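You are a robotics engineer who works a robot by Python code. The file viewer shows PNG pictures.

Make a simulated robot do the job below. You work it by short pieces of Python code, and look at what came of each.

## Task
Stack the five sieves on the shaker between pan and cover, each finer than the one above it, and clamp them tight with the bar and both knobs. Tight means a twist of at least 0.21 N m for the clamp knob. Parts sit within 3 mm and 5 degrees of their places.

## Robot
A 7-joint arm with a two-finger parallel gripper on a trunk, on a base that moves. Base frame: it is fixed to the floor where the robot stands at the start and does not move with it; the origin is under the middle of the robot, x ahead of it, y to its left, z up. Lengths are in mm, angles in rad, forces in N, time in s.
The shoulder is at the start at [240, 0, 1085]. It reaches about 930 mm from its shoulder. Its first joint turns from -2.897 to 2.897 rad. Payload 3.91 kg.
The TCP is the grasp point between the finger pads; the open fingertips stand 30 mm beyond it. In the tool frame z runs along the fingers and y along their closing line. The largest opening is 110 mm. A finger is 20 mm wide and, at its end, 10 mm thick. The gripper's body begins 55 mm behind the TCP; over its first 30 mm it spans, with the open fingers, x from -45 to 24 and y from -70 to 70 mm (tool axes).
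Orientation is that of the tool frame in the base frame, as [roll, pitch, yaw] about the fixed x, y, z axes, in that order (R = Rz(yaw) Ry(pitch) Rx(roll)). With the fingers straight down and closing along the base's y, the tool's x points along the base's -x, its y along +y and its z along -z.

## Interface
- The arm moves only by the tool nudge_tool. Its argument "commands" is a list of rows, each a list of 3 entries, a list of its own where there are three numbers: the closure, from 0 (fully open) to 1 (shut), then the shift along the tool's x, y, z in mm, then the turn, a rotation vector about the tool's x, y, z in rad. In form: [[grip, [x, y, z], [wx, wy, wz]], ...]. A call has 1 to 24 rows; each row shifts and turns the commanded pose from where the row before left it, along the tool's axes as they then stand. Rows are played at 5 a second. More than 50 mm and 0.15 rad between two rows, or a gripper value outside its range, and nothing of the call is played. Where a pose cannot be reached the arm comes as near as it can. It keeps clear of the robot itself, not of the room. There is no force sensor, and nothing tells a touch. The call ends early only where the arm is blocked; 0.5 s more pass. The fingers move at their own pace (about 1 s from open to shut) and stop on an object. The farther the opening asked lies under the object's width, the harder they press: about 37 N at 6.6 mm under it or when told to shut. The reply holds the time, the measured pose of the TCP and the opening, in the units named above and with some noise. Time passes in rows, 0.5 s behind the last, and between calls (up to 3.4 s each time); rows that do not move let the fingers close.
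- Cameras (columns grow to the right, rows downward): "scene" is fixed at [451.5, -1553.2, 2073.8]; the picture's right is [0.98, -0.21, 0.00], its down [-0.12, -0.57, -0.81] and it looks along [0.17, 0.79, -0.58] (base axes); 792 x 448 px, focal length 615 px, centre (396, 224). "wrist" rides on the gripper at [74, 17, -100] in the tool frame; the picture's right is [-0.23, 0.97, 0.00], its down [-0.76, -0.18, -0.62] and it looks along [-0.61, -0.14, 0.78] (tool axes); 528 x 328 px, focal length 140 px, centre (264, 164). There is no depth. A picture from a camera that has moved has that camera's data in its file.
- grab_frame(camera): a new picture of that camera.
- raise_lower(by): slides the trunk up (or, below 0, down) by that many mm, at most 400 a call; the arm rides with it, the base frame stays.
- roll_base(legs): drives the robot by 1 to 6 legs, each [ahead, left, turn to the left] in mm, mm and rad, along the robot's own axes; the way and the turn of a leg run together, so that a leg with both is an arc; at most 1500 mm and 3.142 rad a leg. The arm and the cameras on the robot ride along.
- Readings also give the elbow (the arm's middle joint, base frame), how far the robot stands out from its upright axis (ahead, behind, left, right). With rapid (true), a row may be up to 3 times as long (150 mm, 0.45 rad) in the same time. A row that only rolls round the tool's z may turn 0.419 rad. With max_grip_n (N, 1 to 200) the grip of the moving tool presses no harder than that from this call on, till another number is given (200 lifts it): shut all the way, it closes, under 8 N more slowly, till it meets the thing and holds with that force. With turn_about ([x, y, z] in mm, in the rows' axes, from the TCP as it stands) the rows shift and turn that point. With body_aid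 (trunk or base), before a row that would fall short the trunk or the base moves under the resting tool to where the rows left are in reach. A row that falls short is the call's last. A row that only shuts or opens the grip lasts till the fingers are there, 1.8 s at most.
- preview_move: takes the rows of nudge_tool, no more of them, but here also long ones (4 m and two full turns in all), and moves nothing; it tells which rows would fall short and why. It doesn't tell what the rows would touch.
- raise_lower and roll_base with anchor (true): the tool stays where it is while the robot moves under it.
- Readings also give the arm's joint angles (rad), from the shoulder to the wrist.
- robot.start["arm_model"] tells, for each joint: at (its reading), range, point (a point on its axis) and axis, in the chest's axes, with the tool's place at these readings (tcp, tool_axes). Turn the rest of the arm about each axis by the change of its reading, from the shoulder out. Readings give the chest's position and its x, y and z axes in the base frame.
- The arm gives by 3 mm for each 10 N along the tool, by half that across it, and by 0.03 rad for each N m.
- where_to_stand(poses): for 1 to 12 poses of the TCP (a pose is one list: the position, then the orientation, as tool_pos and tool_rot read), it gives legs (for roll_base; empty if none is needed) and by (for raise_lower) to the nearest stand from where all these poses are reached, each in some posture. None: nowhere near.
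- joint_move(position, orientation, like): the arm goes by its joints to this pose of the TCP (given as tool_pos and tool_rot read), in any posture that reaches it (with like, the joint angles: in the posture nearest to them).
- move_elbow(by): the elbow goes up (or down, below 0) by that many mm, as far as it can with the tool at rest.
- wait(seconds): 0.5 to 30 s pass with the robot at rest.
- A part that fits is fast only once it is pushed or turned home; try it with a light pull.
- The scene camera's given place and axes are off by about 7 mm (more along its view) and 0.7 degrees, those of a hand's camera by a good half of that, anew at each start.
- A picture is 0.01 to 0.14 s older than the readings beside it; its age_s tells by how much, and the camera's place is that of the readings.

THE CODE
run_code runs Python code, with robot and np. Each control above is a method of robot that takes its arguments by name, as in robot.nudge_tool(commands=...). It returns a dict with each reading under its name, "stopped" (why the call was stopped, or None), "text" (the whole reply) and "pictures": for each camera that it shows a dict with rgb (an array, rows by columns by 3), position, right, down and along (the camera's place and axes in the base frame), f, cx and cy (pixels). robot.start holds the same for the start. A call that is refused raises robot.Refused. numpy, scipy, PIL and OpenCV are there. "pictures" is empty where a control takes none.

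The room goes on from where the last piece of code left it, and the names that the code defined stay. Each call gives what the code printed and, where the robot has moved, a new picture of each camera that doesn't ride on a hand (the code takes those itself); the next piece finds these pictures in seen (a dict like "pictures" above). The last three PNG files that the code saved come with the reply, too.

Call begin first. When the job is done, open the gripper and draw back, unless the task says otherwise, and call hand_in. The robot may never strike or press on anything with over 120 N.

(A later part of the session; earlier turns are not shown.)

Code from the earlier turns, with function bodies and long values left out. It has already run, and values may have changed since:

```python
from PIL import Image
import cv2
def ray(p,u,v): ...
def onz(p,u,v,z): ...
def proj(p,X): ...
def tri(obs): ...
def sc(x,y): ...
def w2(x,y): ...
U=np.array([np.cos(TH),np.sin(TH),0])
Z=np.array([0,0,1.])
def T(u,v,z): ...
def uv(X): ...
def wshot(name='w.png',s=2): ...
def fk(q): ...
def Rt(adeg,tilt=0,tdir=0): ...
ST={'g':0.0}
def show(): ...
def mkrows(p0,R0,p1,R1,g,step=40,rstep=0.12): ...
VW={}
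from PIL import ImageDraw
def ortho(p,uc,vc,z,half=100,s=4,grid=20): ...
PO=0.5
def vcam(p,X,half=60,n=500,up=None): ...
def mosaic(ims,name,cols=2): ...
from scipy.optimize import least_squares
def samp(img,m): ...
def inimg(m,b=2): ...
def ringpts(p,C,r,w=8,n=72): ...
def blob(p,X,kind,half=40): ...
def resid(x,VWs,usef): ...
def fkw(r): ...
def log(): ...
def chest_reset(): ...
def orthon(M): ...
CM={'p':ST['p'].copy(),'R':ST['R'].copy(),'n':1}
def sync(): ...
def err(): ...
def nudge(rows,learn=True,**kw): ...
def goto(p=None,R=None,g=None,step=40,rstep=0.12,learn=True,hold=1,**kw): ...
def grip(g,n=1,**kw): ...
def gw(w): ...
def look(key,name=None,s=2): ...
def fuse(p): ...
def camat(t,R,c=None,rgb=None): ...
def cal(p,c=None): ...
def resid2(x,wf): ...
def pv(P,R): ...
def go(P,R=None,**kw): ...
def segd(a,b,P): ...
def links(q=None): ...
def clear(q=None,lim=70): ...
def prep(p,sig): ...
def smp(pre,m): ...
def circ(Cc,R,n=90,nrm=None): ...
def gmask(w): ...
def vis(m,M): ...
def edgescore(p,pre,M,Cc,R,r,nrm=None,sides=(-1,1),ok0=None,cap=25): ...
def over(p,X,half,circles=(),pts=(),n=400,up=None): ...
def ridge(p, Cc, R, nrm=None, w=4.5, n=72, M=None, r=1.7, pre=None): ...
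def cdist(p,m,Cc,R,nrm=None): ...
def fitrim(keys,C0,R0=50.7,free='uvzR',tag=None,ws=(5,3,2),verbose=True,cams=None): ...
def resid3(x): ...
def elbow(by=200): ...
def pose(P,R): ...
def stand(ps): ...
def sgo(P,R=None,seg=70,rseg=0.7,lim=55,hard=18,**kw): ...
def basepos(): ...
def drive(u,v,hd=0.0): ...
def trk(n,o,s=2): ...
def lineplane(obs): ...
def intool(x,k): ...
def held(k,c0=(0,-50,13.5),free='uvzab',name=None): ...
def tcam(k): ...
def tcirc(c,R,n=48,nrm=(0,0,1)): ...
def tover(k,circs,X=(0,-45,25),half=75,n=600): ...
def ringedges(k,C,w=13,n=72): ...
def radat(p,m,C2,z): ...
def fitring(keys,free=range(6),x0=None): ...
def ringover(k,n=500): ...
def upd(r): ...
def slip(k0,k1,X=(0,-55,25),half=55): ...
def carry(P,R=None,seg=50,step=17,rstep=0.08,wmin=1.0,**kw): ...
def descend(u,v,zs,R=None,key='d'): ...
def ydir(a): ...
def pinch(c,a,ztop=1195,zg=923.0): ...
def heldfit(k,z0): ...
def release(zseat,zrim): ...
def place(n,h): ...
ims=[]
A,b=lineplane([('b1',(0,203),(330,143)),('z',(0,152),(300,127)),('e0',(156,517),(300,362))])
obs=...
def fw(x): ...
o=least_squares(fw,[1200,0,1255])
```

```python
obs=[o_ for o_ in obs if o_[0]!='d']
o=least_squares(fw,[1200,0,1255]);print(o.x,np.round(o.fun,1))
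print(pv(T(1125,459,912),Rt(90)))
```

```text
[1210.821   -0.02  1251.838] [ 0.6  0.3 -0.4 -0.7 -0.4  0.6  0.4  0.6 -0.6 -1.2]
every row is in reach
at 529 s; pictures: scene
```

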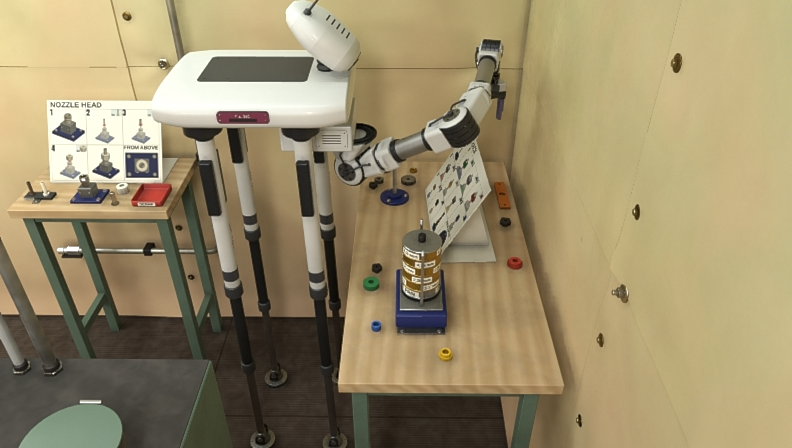

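```python
R=Rt(-90)
assert sgo(T(1112,459,1210),R,g=gw(74));elbow()
for z in(1140,1070,1010):
    assert sgo(T(1114,459,z),R,seg=40);elbow();show();print(clear())
look('b3','w1.png')
assert sgo(T(1118,459,965),R,seg=30);elbow();show();print(clear());look('b4','w2.png')
mosaic([ortho(cal(VW[k]),1133,459,888,100,6,10).crop((0,400,1200,800)) for k in('b3','b4')],'m.png',1)
```

```text
uvz [1112.4  460.7 1139.7] a -90.1 zdir [ 0.003 -0.003 -1.   ] w 73.9 q [ 0.3   2.14 -1.69  1.48 -1.    1.52  2.71] elb [ 935.  143. 1348.] stop None t 533.9
{}
uvz [1114.2  459.6 1068.1] a -90.2 zdir [ 0.004 -0.002 -1.   ] w 73.9 q [ 0.28  2.15 -1.87  1.57 -0.98  1.32  2.7 ] elb [ 935.  151. 1344.] stop None t 536.1
{'hand-poster': 64}
uvz [1113.2  460.5 1009.5] a -90.1 zdir [ 0.003 -0.002 -1.   ] w 73.9 q [ 0.21  2.16 -2.06  1.61 -0.94  1.15  2.69] elb [ 940.  173. 1342.] stop None t 538.6
{'hand-poster': 61}
uvz [1119.   459.2  964.1] a -90.1 zdir [ 0.001  0.006 -1.   ] w 73.9 q [ 0.15  2.14 -2.19  1.61 -0.92  1.03  2.66] elb [ 946.  185. 1333.] stop None t 540.7
{'wrist-poster': 54, 'hand-poster': 66}
at 541 s; pictures: scene, w1.png, w2.png, m.png
```

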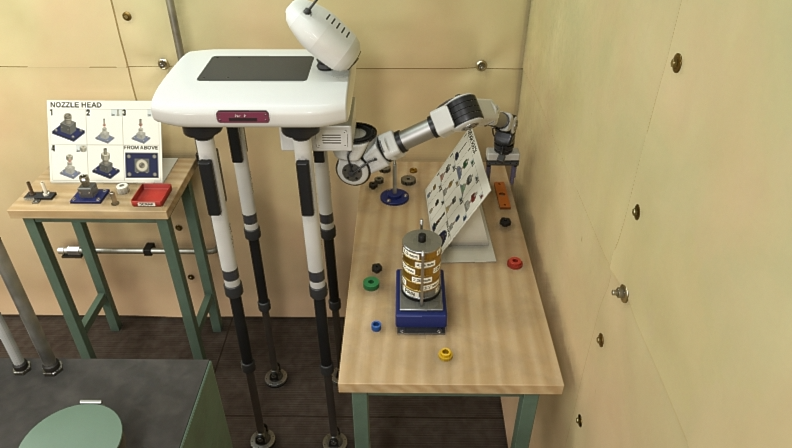

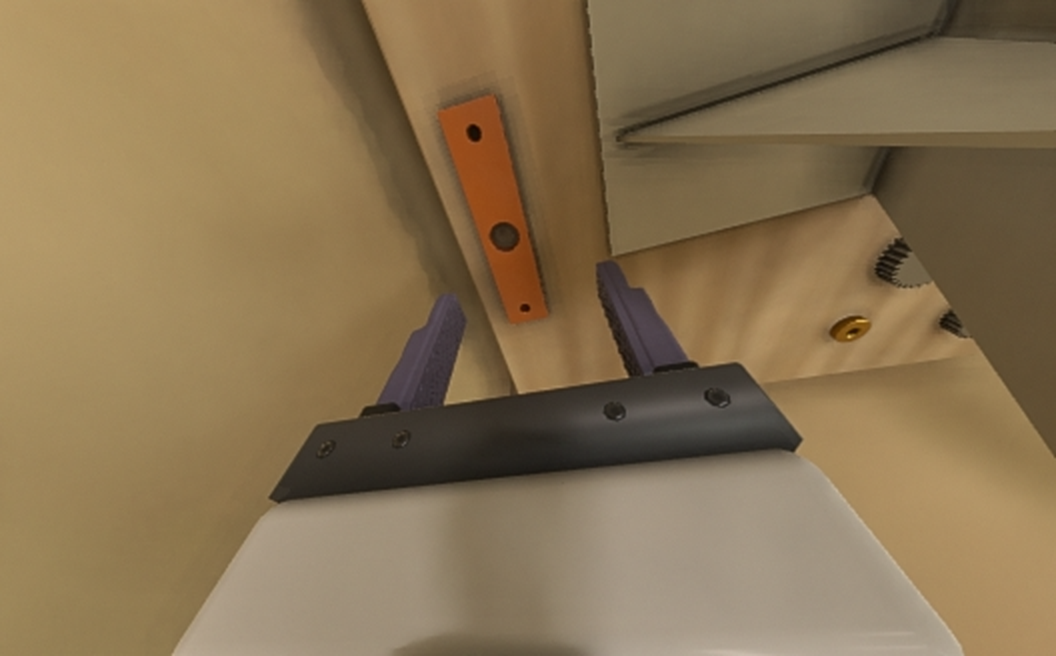

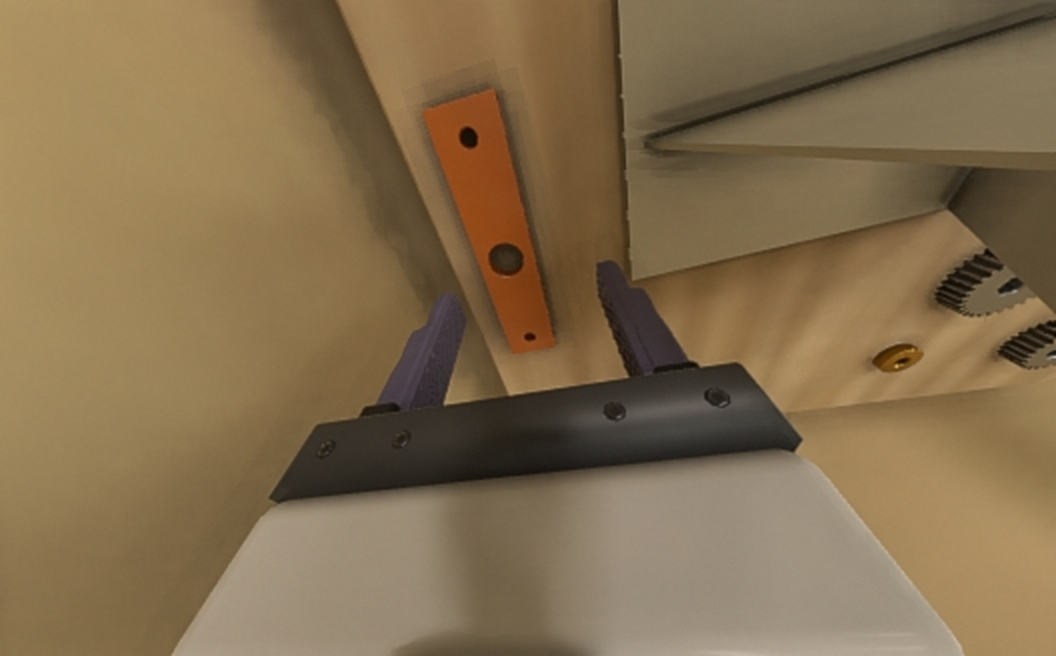

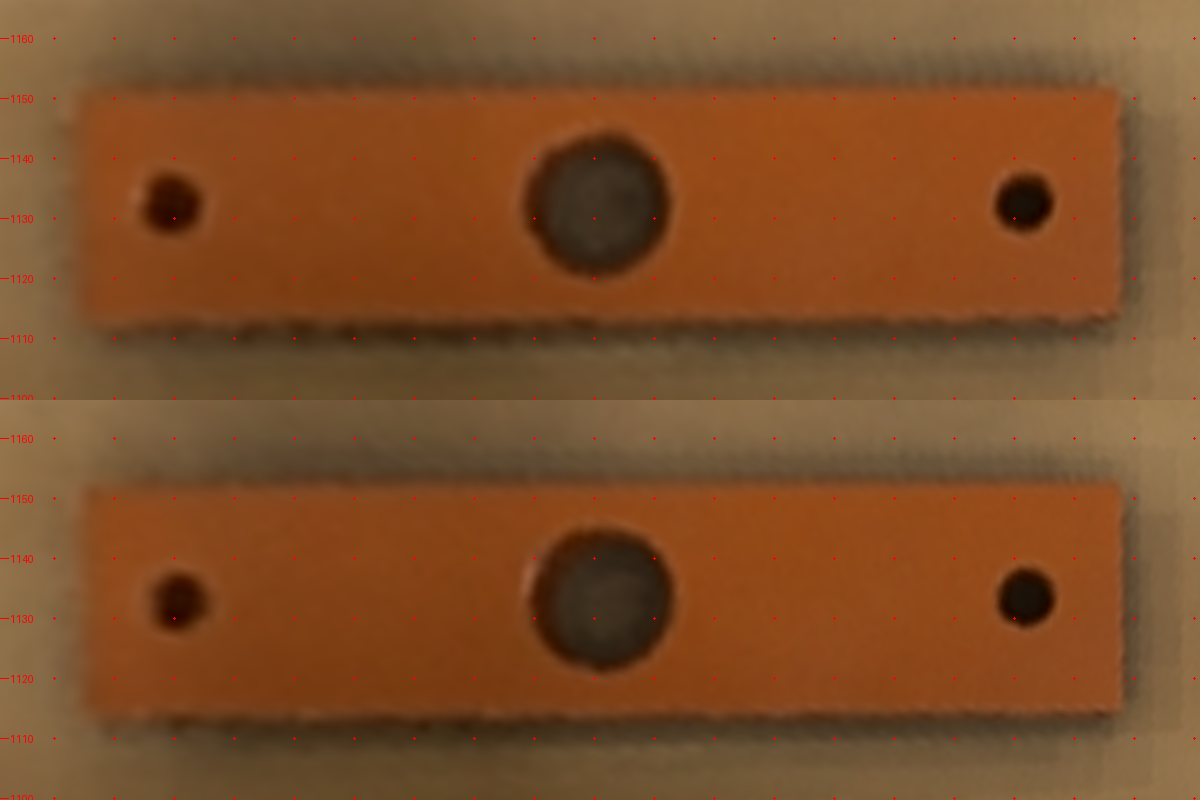

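```python
goto(T(1122.5,458.3,935),R,step=15);elbow();print(clear())
goto(T(1122.5,458.3,912.3),R,step=8);show();print(clear(),err());look('b5')
nudge([[gw(w),[0,0,0],[0,0,0]] for w in(66,60,55,50,46,42,38)],learn=False);print(ST['w'])
grip(1,3);print(ST['w'],err());look('b6')
goto(CM['p']+Z*8-U*4,step=4);look('b7','w1.png');print(ST['w'],clear())
fuse(VW['b6']);zb=uv(VW['b6']['ft'])[2];print(zb)
def tortho(k,z,xr=(-60,100),yr=(-35,35),s=7):
    c=tcam(k);xx,yy=np.meshgrid(xr[0]+(np.arange((xr[1]-xr[0])*s)+.5)/s,yr[0]+(np.arange((yr[1]-yr[0])*s)+.5)/s)
    m=proj(c,np.stack([xx,yy,np.full_like(xx,z)],-1)).astype(np.float32)
    im=Image.fromarray(cv2.remap(c['rgb'],m[...,0]-PO,m[...,1]-PO,cv2.INTER_CUBIC));d=ImageDraw.Draw(im)
    for x in range(xr[0]//10*10,xr[1],10):
        d.text(((x-xr[0])*s,0),str(x),fill='cyan')
        for y in range(yr[0]//10*10,yr[1],10):
            X,Y=(x-xr[0])*s,(y-yr[0])*s;d.ellipse([X-1,Y-1,X+1,Y+1],fill='cyan' if y else 'yellow')
    return im
mosaic([tortho(k,zb-890) for k in('b6','b7')],'m.png',1)
```

```text
{'fore1-poster': 65, 'tube-poster': 63, 'wrist-poster': 48}
uvz [1123.   457.3  911.9] a -90.0 zdir [-0.001  0.005 -1.   ] w 73.9 q [ 0.09  2.09 -2.31  1.59 -0.92  0.93  2.65] elb [ 955.  201. 1317.] stop None t 543.7
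{'fore1-poster': 45, 'tube-poster': 53, 'wrist-poster': 46} (array([ 0.5, -0.9, -0.4]), array([ 0.25,  0.04, -0.02]))
38.2
37.3 (array([ 0.2, -0.6, -0. ]), array([-0.21, -0.09,  0.42]))
37.3 {'fore1-poster': 45, 'tube-poster': 54, 'wrist-poster': 44, 'hand-poster': 68}
912.4241572596469
at 548 s; pictures: scene, w1.png, m.png
```

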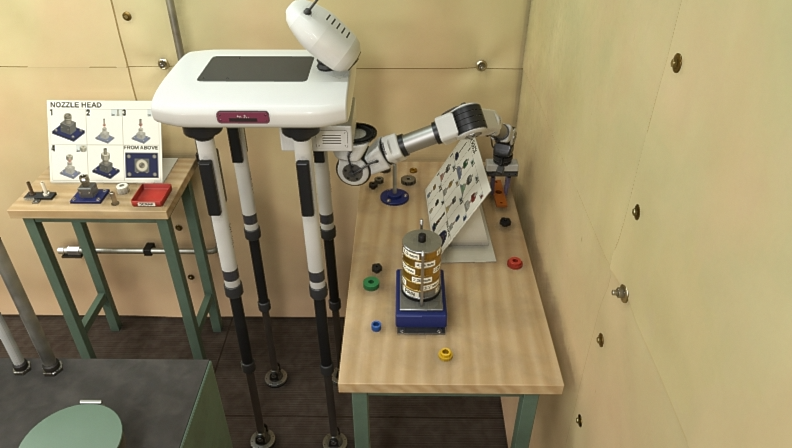

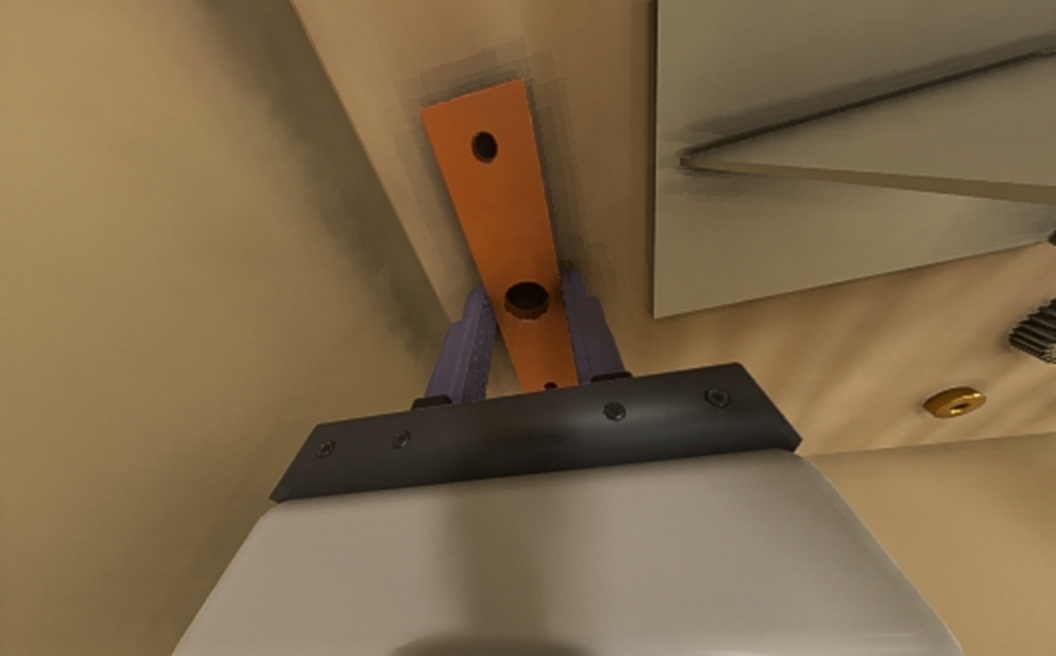

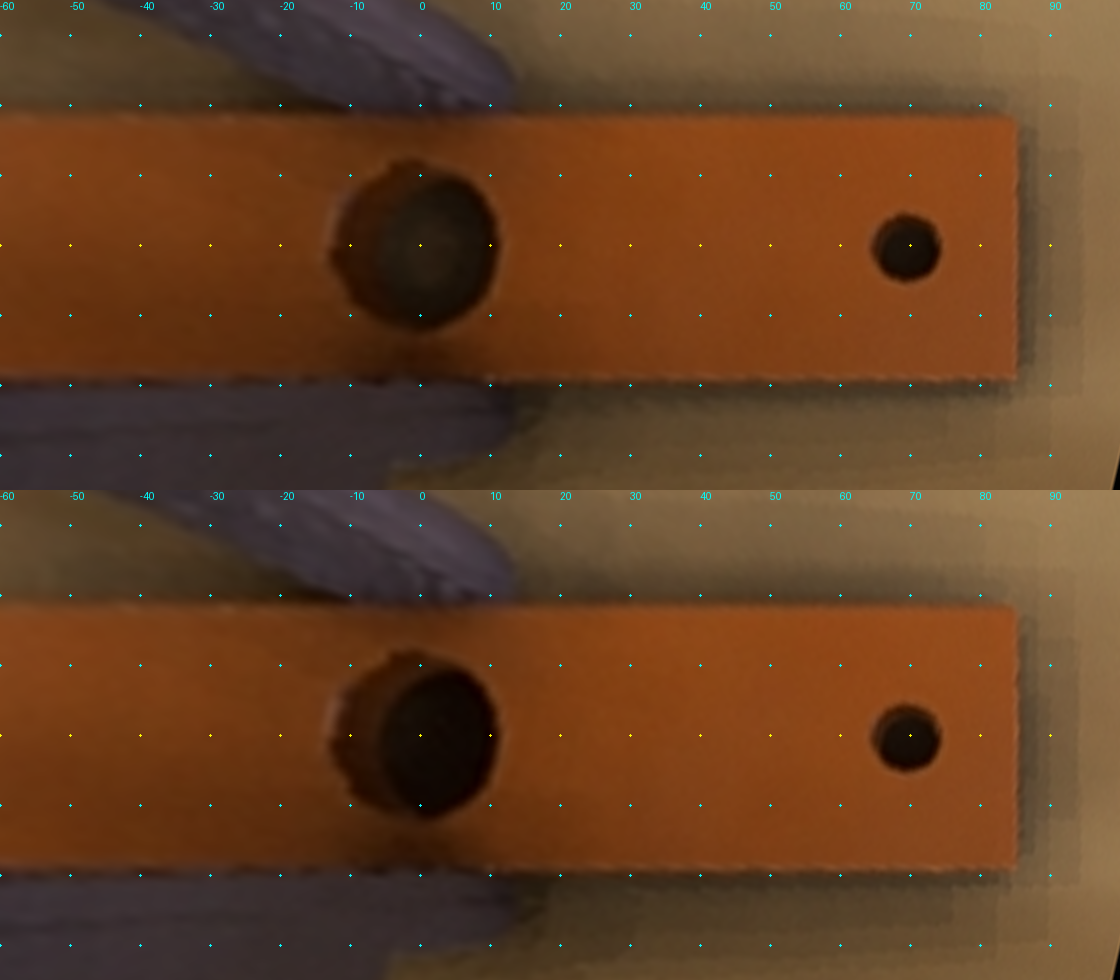

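```python
carry(T(1114,458,1010),wmin=30,seg=40);show();print(clear())
carry(T(1110,458,1215),wmin=30);show()
carry(T(930,300,1215),Rt(-80),wmin=30);show()
drive(300,130);print(ST['w']);show();look('b8')
mosaic([tortho(k,zb-890) for k in('b7','b8')],'m.png',1)
```

```text
uvz [1113.6  457.5 1010.2] a -90.1 zdir [ 0.     0.004 -1.   ] w 37.3 q [ 0.24  2.14 -2.02  1.62 -0.97  1.17  2.7 ] elb [ 940.  164. 1338.] stop None t 550.7
{'hand-poster': 61}
uvz [1109.2  458.2 1215.2] a -90.1 zdir [ 0.    -0.003 -1.   ] w 37.3 q [ 0.29  2.11 -1.5   1.36 -1.05  1.74  2.72] elb [ 937.  151. 1341.] stop None t 556.1
uvz [ 929.   301.3 1216.8] a -79.8 zdir [-0.002 -0.003 -1.   ] w 37.3 q [ 0.93  1.99 -0.98  2.12 -0.88  1.8   2.8 ] elb [ 847.  -35. 1321.] stop None t 562.1
base (array([298.847, 131.097]), 0.009000000000000008) None dt 1.7
37.3
uvz [ 839.5  228.9 1215.9] a -79.8 zdir [-0.003 -0.003 -1.   ] w 37.3 q [ 0.93  1.99 -0.98  2.13 -0.88  1.8   2.8 ] elb [ 758. -109. 1319.] stop None t 563.8
at 564 s; pictures: scene, m.png
```

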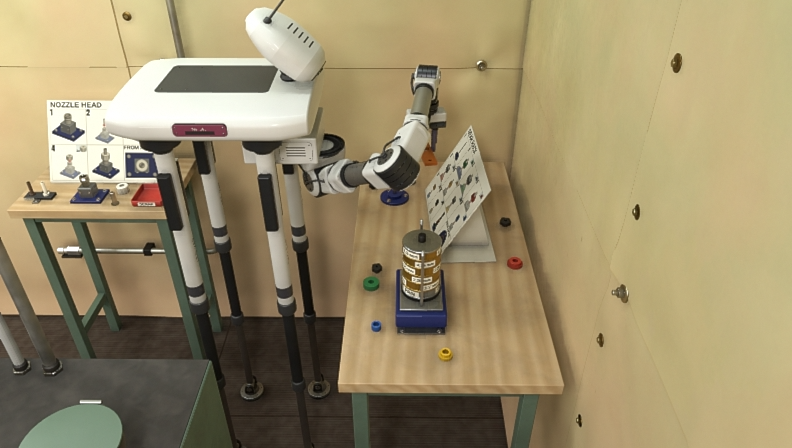

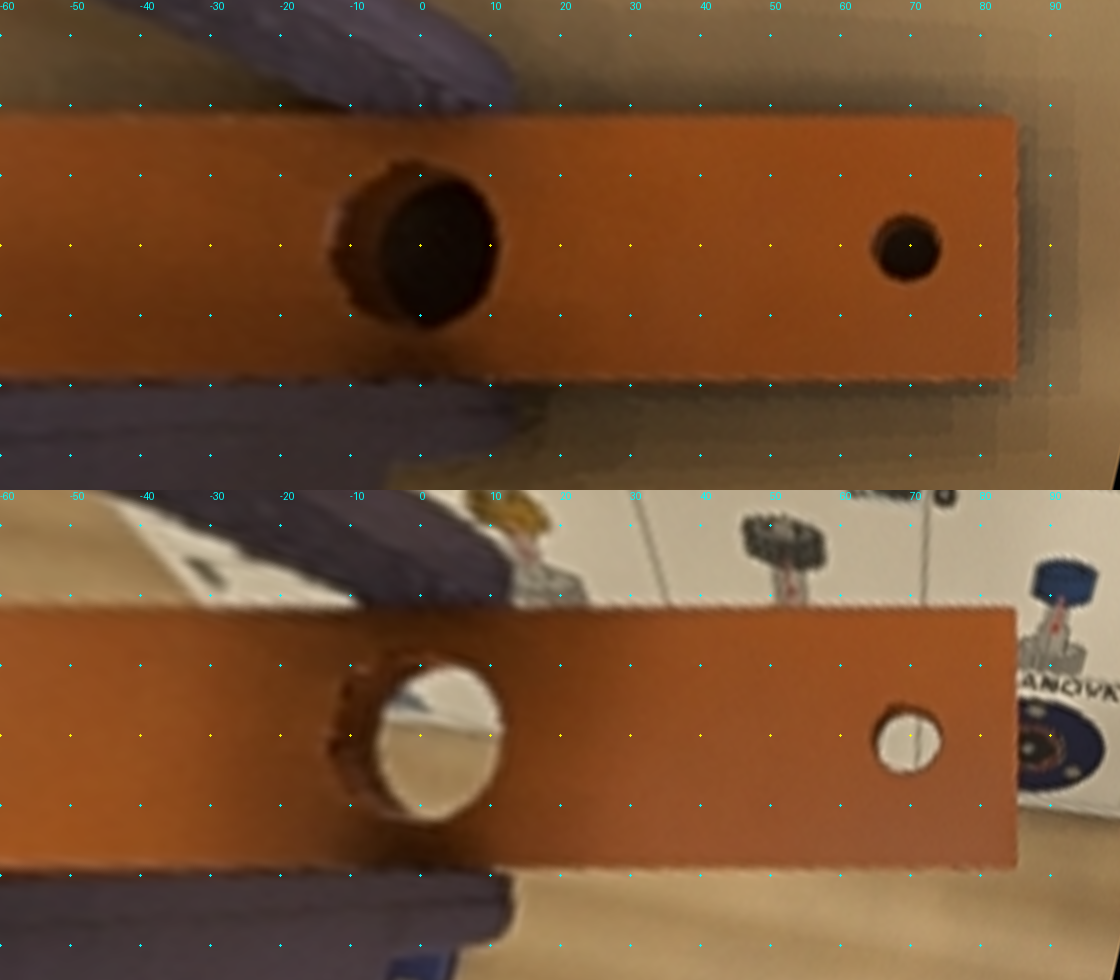

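```python
drive(240,30);drive(155,-5);print(ST['w']);show()
carry(T(790,-100,1200),Rt(-90),wmin=30)
ims=[]
for k,P in(('t1',T(785,-118,1180)),('t2',T(865,-118,1180)),('t3',T(865,-10,1178)),('t4',T(790,-10,1178))):
    carry(P,wmin=30);look(k);show()
    ims.append(ortho(cal(VW[k]),825,-117,1126,90,7,10).crop((0,490,1260,770)))
mosaic(ims,'m.png',1)
```

```text
base (array([248.362,  23.373]), 0.008000000000000007) None dt 1.7
base (array([150.681,   0.097]), 0.010000000000000009) None dt 1.7
37.3
uvz [ 689.9   96.9 1215.8] a -80.0 zdir [-0.003 -0.004 -1.   ] w 37.3 q [ 0.93  1.99 -0.98  2.13 -0.88  1.8   2.8 ] elb [ 605. -242. 1321.] stop None t 567.2
uvz [ 784.1 -117.8 1180. ] a -89.8 zdir [ 0.005  0.001 -1.   ] w 37.3 q [ 1.33  1.87 -1.15  1.93 -1.13  1.83  2.3 ] elb [ 504. -324. 1273.] stop None t 573.5
uvz [ 864.8 -118.1 1180. ] a -89.8 zdir [ 0.006 -0.001 -1.   ] w 37.3 q [ 1.13  1.88 -1.25  1.66 -1.22  1.84  2.2 ] elb [ 569. -293. 1275.] stop None t 575.6
uvz [ 864.7   -9.6 1178.7] a -89.9 zdir [ 0.005 -0.001 -1.   ] w 37.3 q [ 0.96  1.94 -1.28  1.72 -1.16  1.78  2.43] elb [ 611. -254. 1296.] stop None t 578.7
uvz [ 789.9  -10.5 1177.3] a -89.8 zdir [-0.001  0.002 -1.   ] w 37.3 q [ 1.11  1.93 -1.18  1.96 -1.08  1.77  2.55] elb [ 569. -281. 1292.] stop None t 580.6
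at 581 s; pictures: scene, m.png
```

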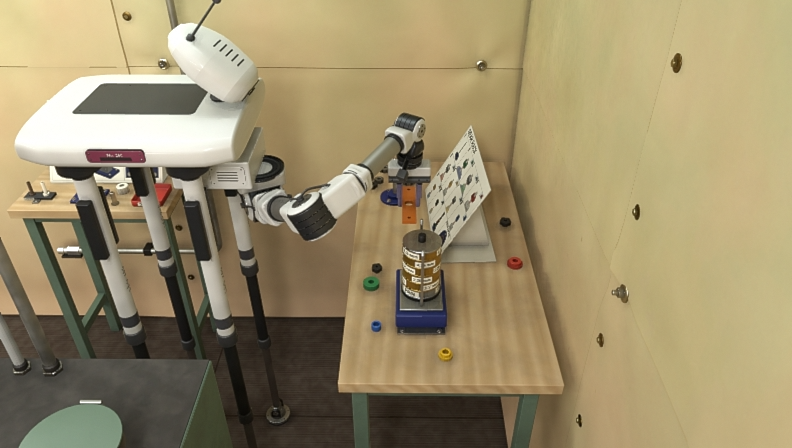

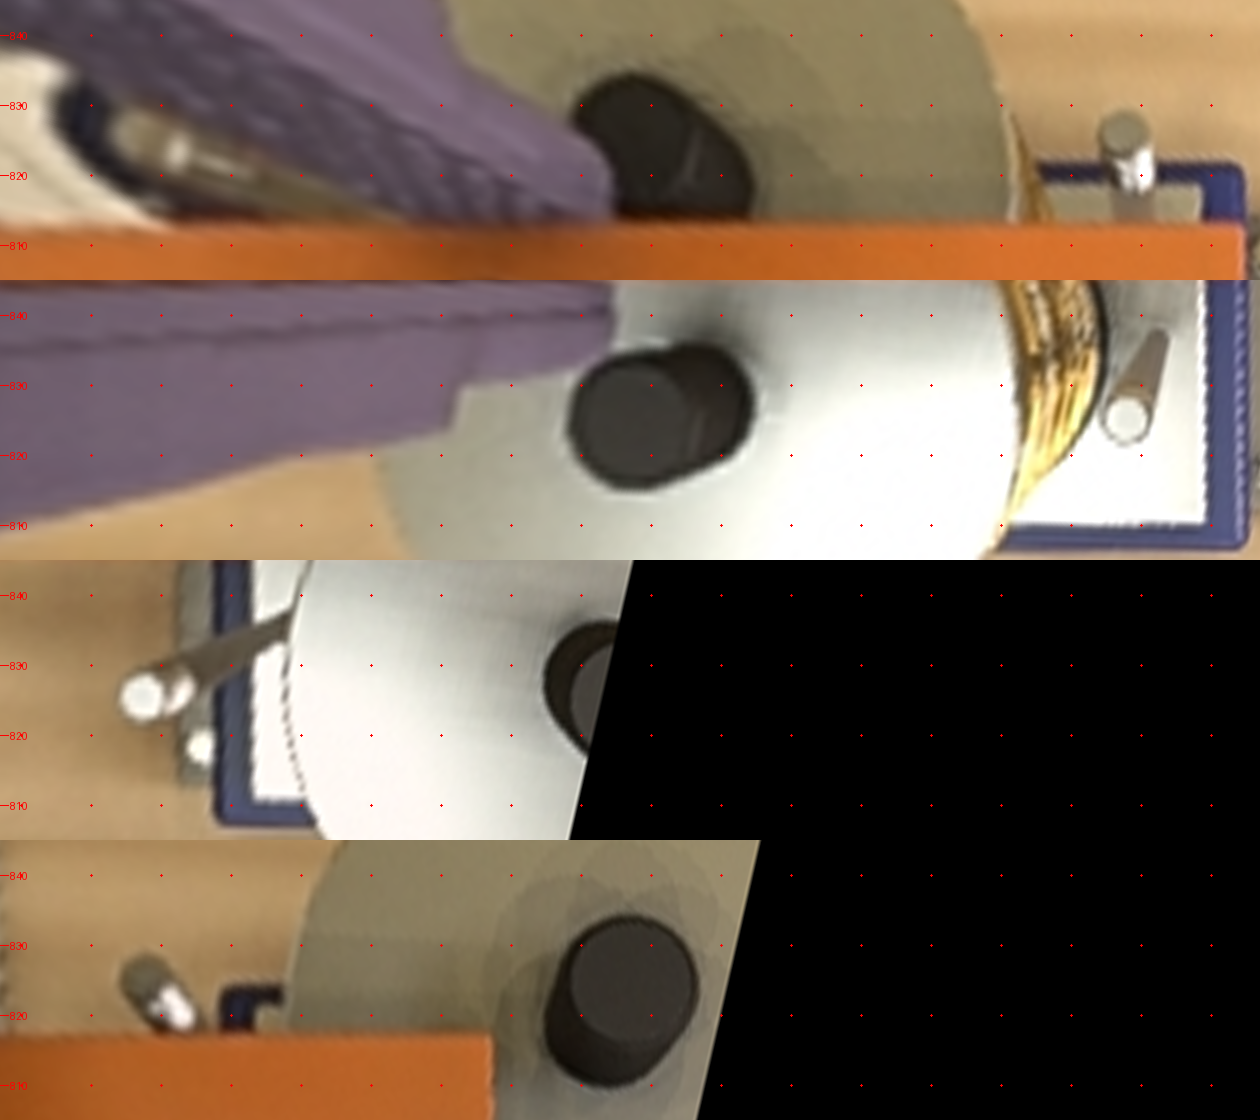

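```python
Rb=Rt(-89.75)
carry(T(825.5,-118.3,1180),Rb,wmin=30)
goto(T(825.5,-118.3,1163),Rb,step=5);p=look('t5');fuse(p);show();print(err(),uv(p['ft']))
zr=uv(p['ft'])[2]-1126
mosaic([tortho('t5',zb-890,(-20,90),(-20,20),11),tortho('t5',zr,(-20,90),(-20,20),11)],'m.png',1)
```

```text
uvz [ 825.1 -118.2 1162.1] a -89.8 zdir [-0.001 -0.006 -1.   ] w 37.3 q [ 1.24  1.89 -1.26  1.82 -1.18  1.78  2.24] elb [ 533. -308. 1280.] stop None t 584.7
(array([-0.4,  0. , -0.8]), array([-0.3 ,  0.06, -0.05])) [ 824.951 -117.758 1162.518]
at 585 s; pictures: scene, m.png
```

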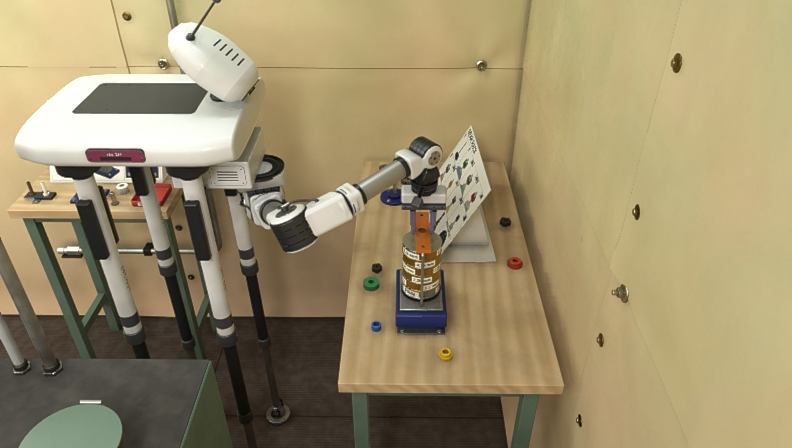

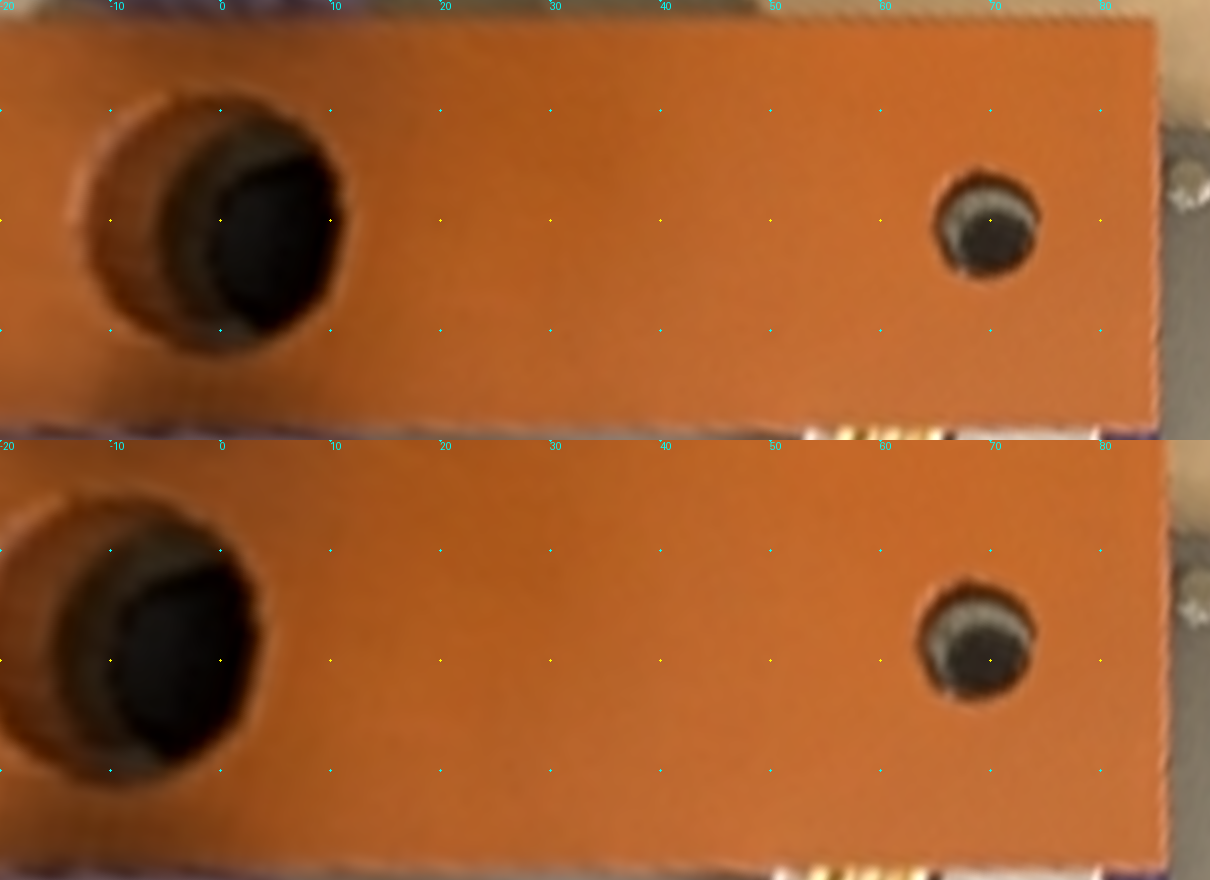

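```python
descend(825.6,-118.3,[1159,1156,1153,1149,1144,1140,1137,1135,1133],Rb,key='dd')
mosaic([tortho('dd',zb-890,(-20,90),(-20,20),11)],'m.png',1);Image.fromarray(VW['dd']['rgb']).resize((1056,656),Image.LANCZOS).save('w1.png')
```

```text
1159 err [-0.3  0.3  0. ] rot [-0.28  0.08 -0.04] w 37.3
1156 err [ 0.8  0.3 -0.1] rot [-0.29  0.07 -0.12] w 37.3
1153 err [0.2 0.7 0.5] rot [-0.35  0.07 -0.1 ] w 37.3
1149 err [0.1 0.4 0.6] rot [-0.28  0.13 -0.14] w 37.3
1144 err [0.7 0.5 1.2] rot [-0.05  0.12 -0.12] w 37.3
1140 err [0.9 0.6 2.4] rot [-0.22  0.09 -0.13] w 37.3
1137 err [-0.7  0.1  2.5] rot [ 0.55 -0.08 -0.16] w 37.3
1135 err [ 0.1 -0.1  2.5] rot [ 0.46 -0.17 -0.17] w 37.3
1133 err [ 0.1 -0.1  4.2] rot [ 0.45 -0.18 -0.16] w 37.4
held up
at 590 s; pictures: scene, m.png, w1.png
```

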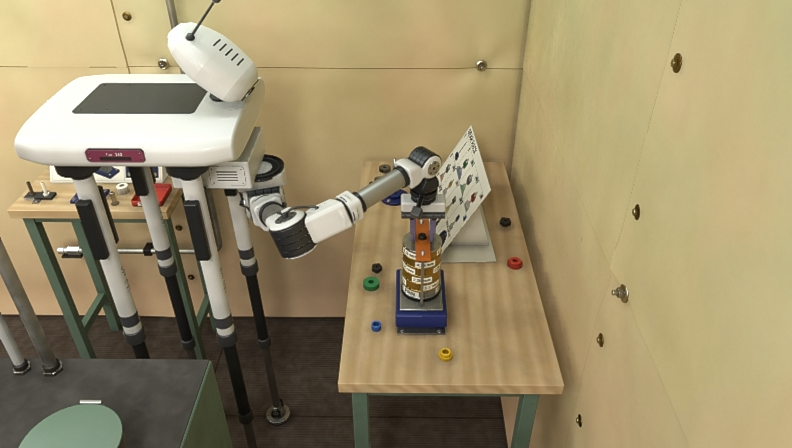

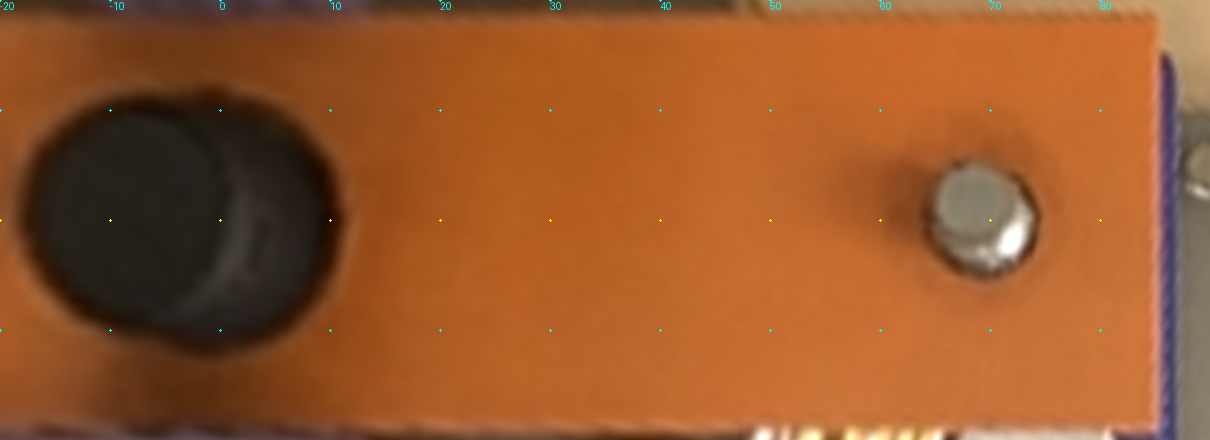

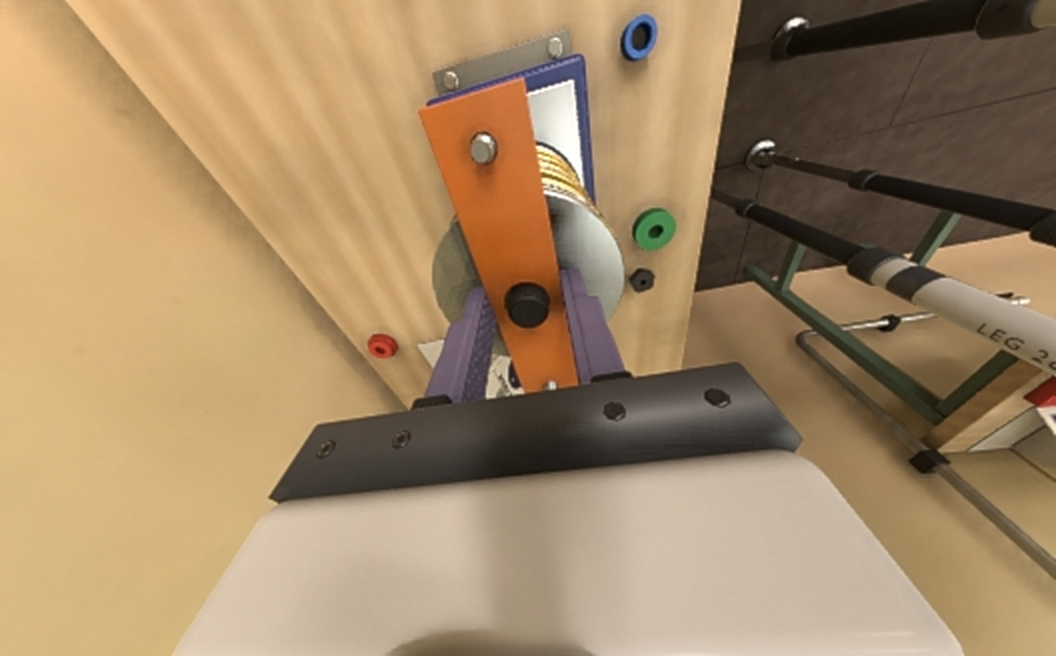

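```python
goto(T(825.6,-118.3,1136.5),step=4,learn=False);grip(gw(60),2)
goto(T(825.6,-118.3,1180),step=15);grip(0,2)
sgo(T(740,-118,1180),Rt(180-360+181));show()
sgo(T(740,-118,1180),Rt(90));sgo(T(745,-118,1175),Rt(180,30,0));show();look('s1','w1.png')
sgo(T(735,-118,1120),Rt(180,45,0));show();look('s2','w2.png')
mosaic([vcam(cal(VW[k]),T(825,-117,1090),100,700)['rgb'] for k in('s1','s2')],'m.png')
```

```text
uvz [ 739.2 -117.3 1180.5] a 1.0 zdir [ 0. -0. -1.] w 109.8 q [ 1.43  1.87 -1.09  2.05 -1.07  1.83  0.75] elb [ 471. -334. 1274.] stop None t 598.3
uvz [ 744.7 -117.5 1174.6] a 179.9 zdir [ 0.499 -0.003 -0.867] w 109.8 q [ 1.55  1.61 -0.92  2.36 -1.46  1.65 -2.31] elb [ 430. -361. 1191.] stop None t 606.8
PREVIEW would fall short: row 1 (row 1: joint 4 at its end (1 is at the shoulder); short by 12.0 mm and 0.052 rad; the last pose is in reach with the trunk moved by -50.0 mm; with body_aid the robot looks for a place from which the rows are in reach)
uvz [ 744.7 -117.5 1174.6] a 179.9 zdir [ 0.499 -0.003 -0.867] w 109.8 q [ 1.55  1.61 -0.92  2.36 -1.46  1.65 -2.31] elb [ 430. -361. 1191.] stop None t 606.8
at 607 s; pictures: scene, w1.png, w2.png, m.png
```

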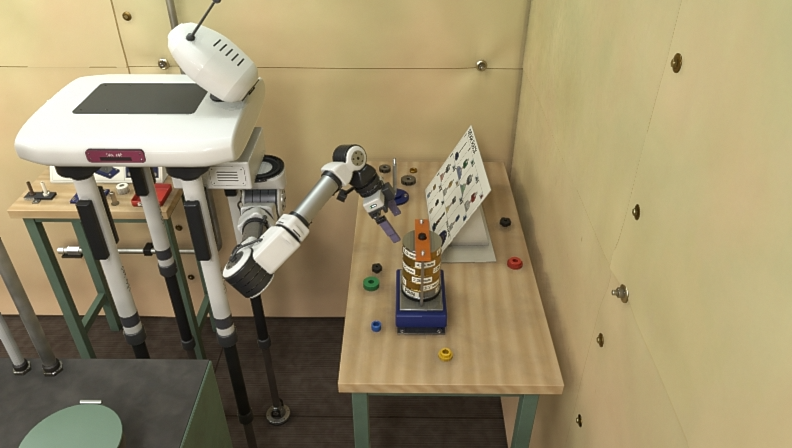

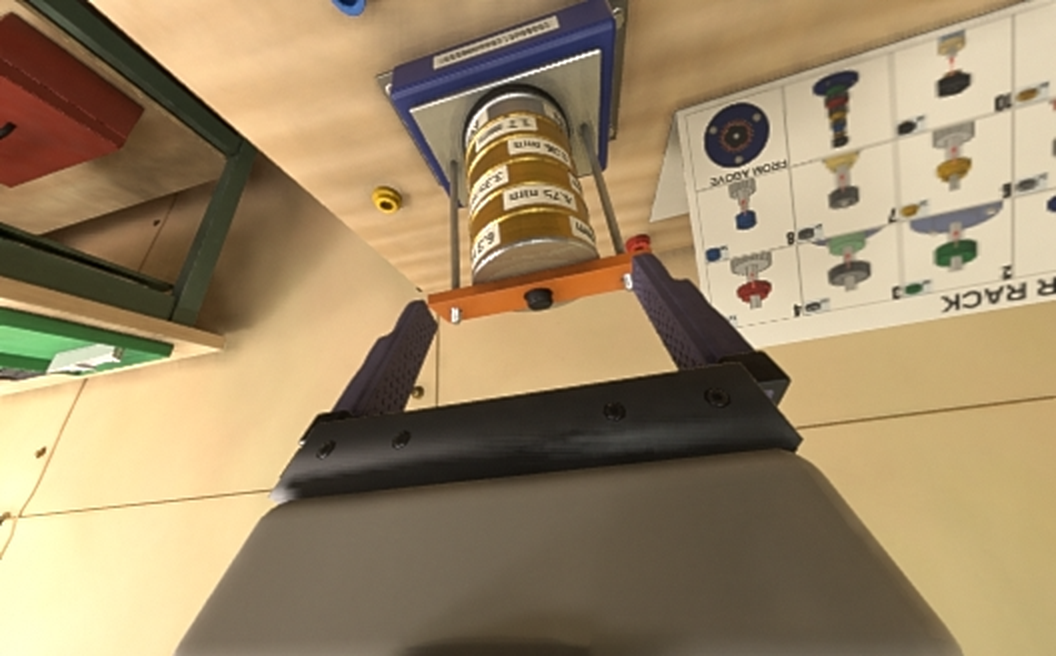

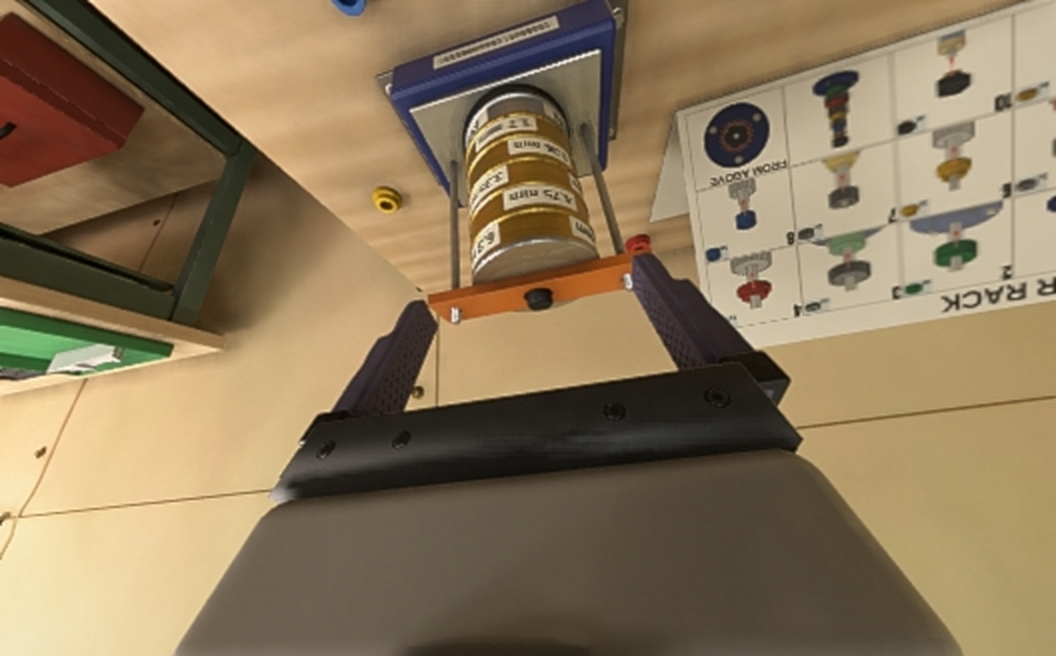

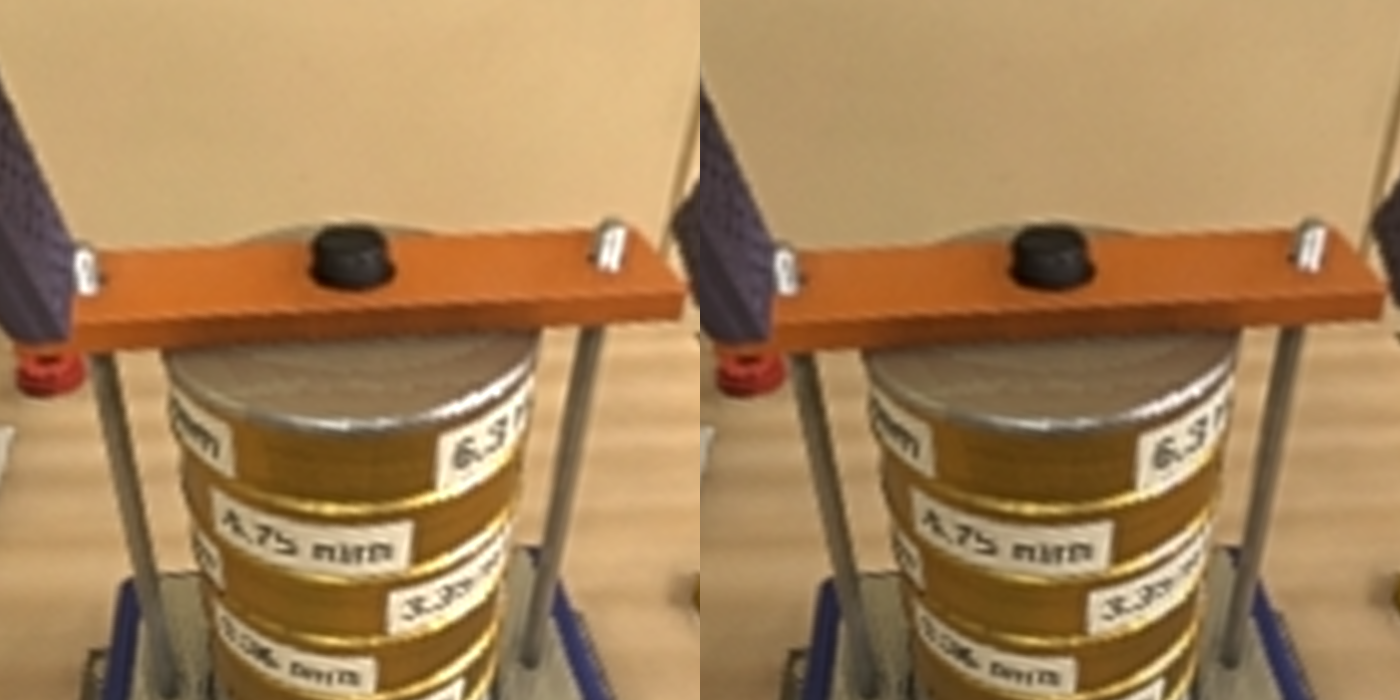

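```python
def stackover(k,zb0=1104,n=900,X=None,half=110):
    pts=[T(825.4+du,-117.7+dv,z) for du in(-19,19) for dv in np.linspace(-86,86,9) for z in((zb0,zb0+10) if du<0 else (zb0+10,))]+[T(825.4,v,1126) for v in(-187.8,-47.6)]
    return over(cal(VW[k]),T(825,-117,1070) if X is None else X,half,[(T(825,-117.3,971+26*i),52.3) for i in(0,2,4,5)],pts,n=n)
stackover('s1').save('m.png')
sgo(T(730,-30,1180),Rt(120));sgo(T(700,26,1150),Rt(90),g=gw(56));show()
assert sgo(T(698,20,1030),Rt(90));show();print(clear());look('k1')
assert sgo(T(698,10,960),Rt(90));show();print(clear());look('k2','w1.png')
mosaic([ortho(cal(VW[k]),696,26,902,30,8,10) for k in('k1','k2','s','u')],'m2.png',2)
```

```text
uvz [ 700.5   25.5 1150.5] a 89.9 zdir [ 0.001  0.    -1.   ] w 56.2 q [ 1.2   1.96 -1.1   2.26 -0.97  1.65 -0.38] elb [ 538. -296. 1309.] stop None t 611.9
uvz [ 696.    19.2 1029.3] a 90.1 zdir [-0.001  0.002 -1.   ] w 56.2 q [ 1.2   1.85 -1.4   2.44 -1.26  1.47 -0.33] elb [ 546. -310. 1260.] stop None t 613.5
{}
uvz [698.2  10.1 961.4] a 90.0 zdir [ 0.001  0.001 -1.   ] w 56.2 q [ 1.19  1.78 -1.61  2.46 -1.47  1.38 -0.32] elb [ 553. -316. 1229.] stop None t 614.9
{}
at 615 s; pictures: scene, m.png, w1.png, m2.png
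```

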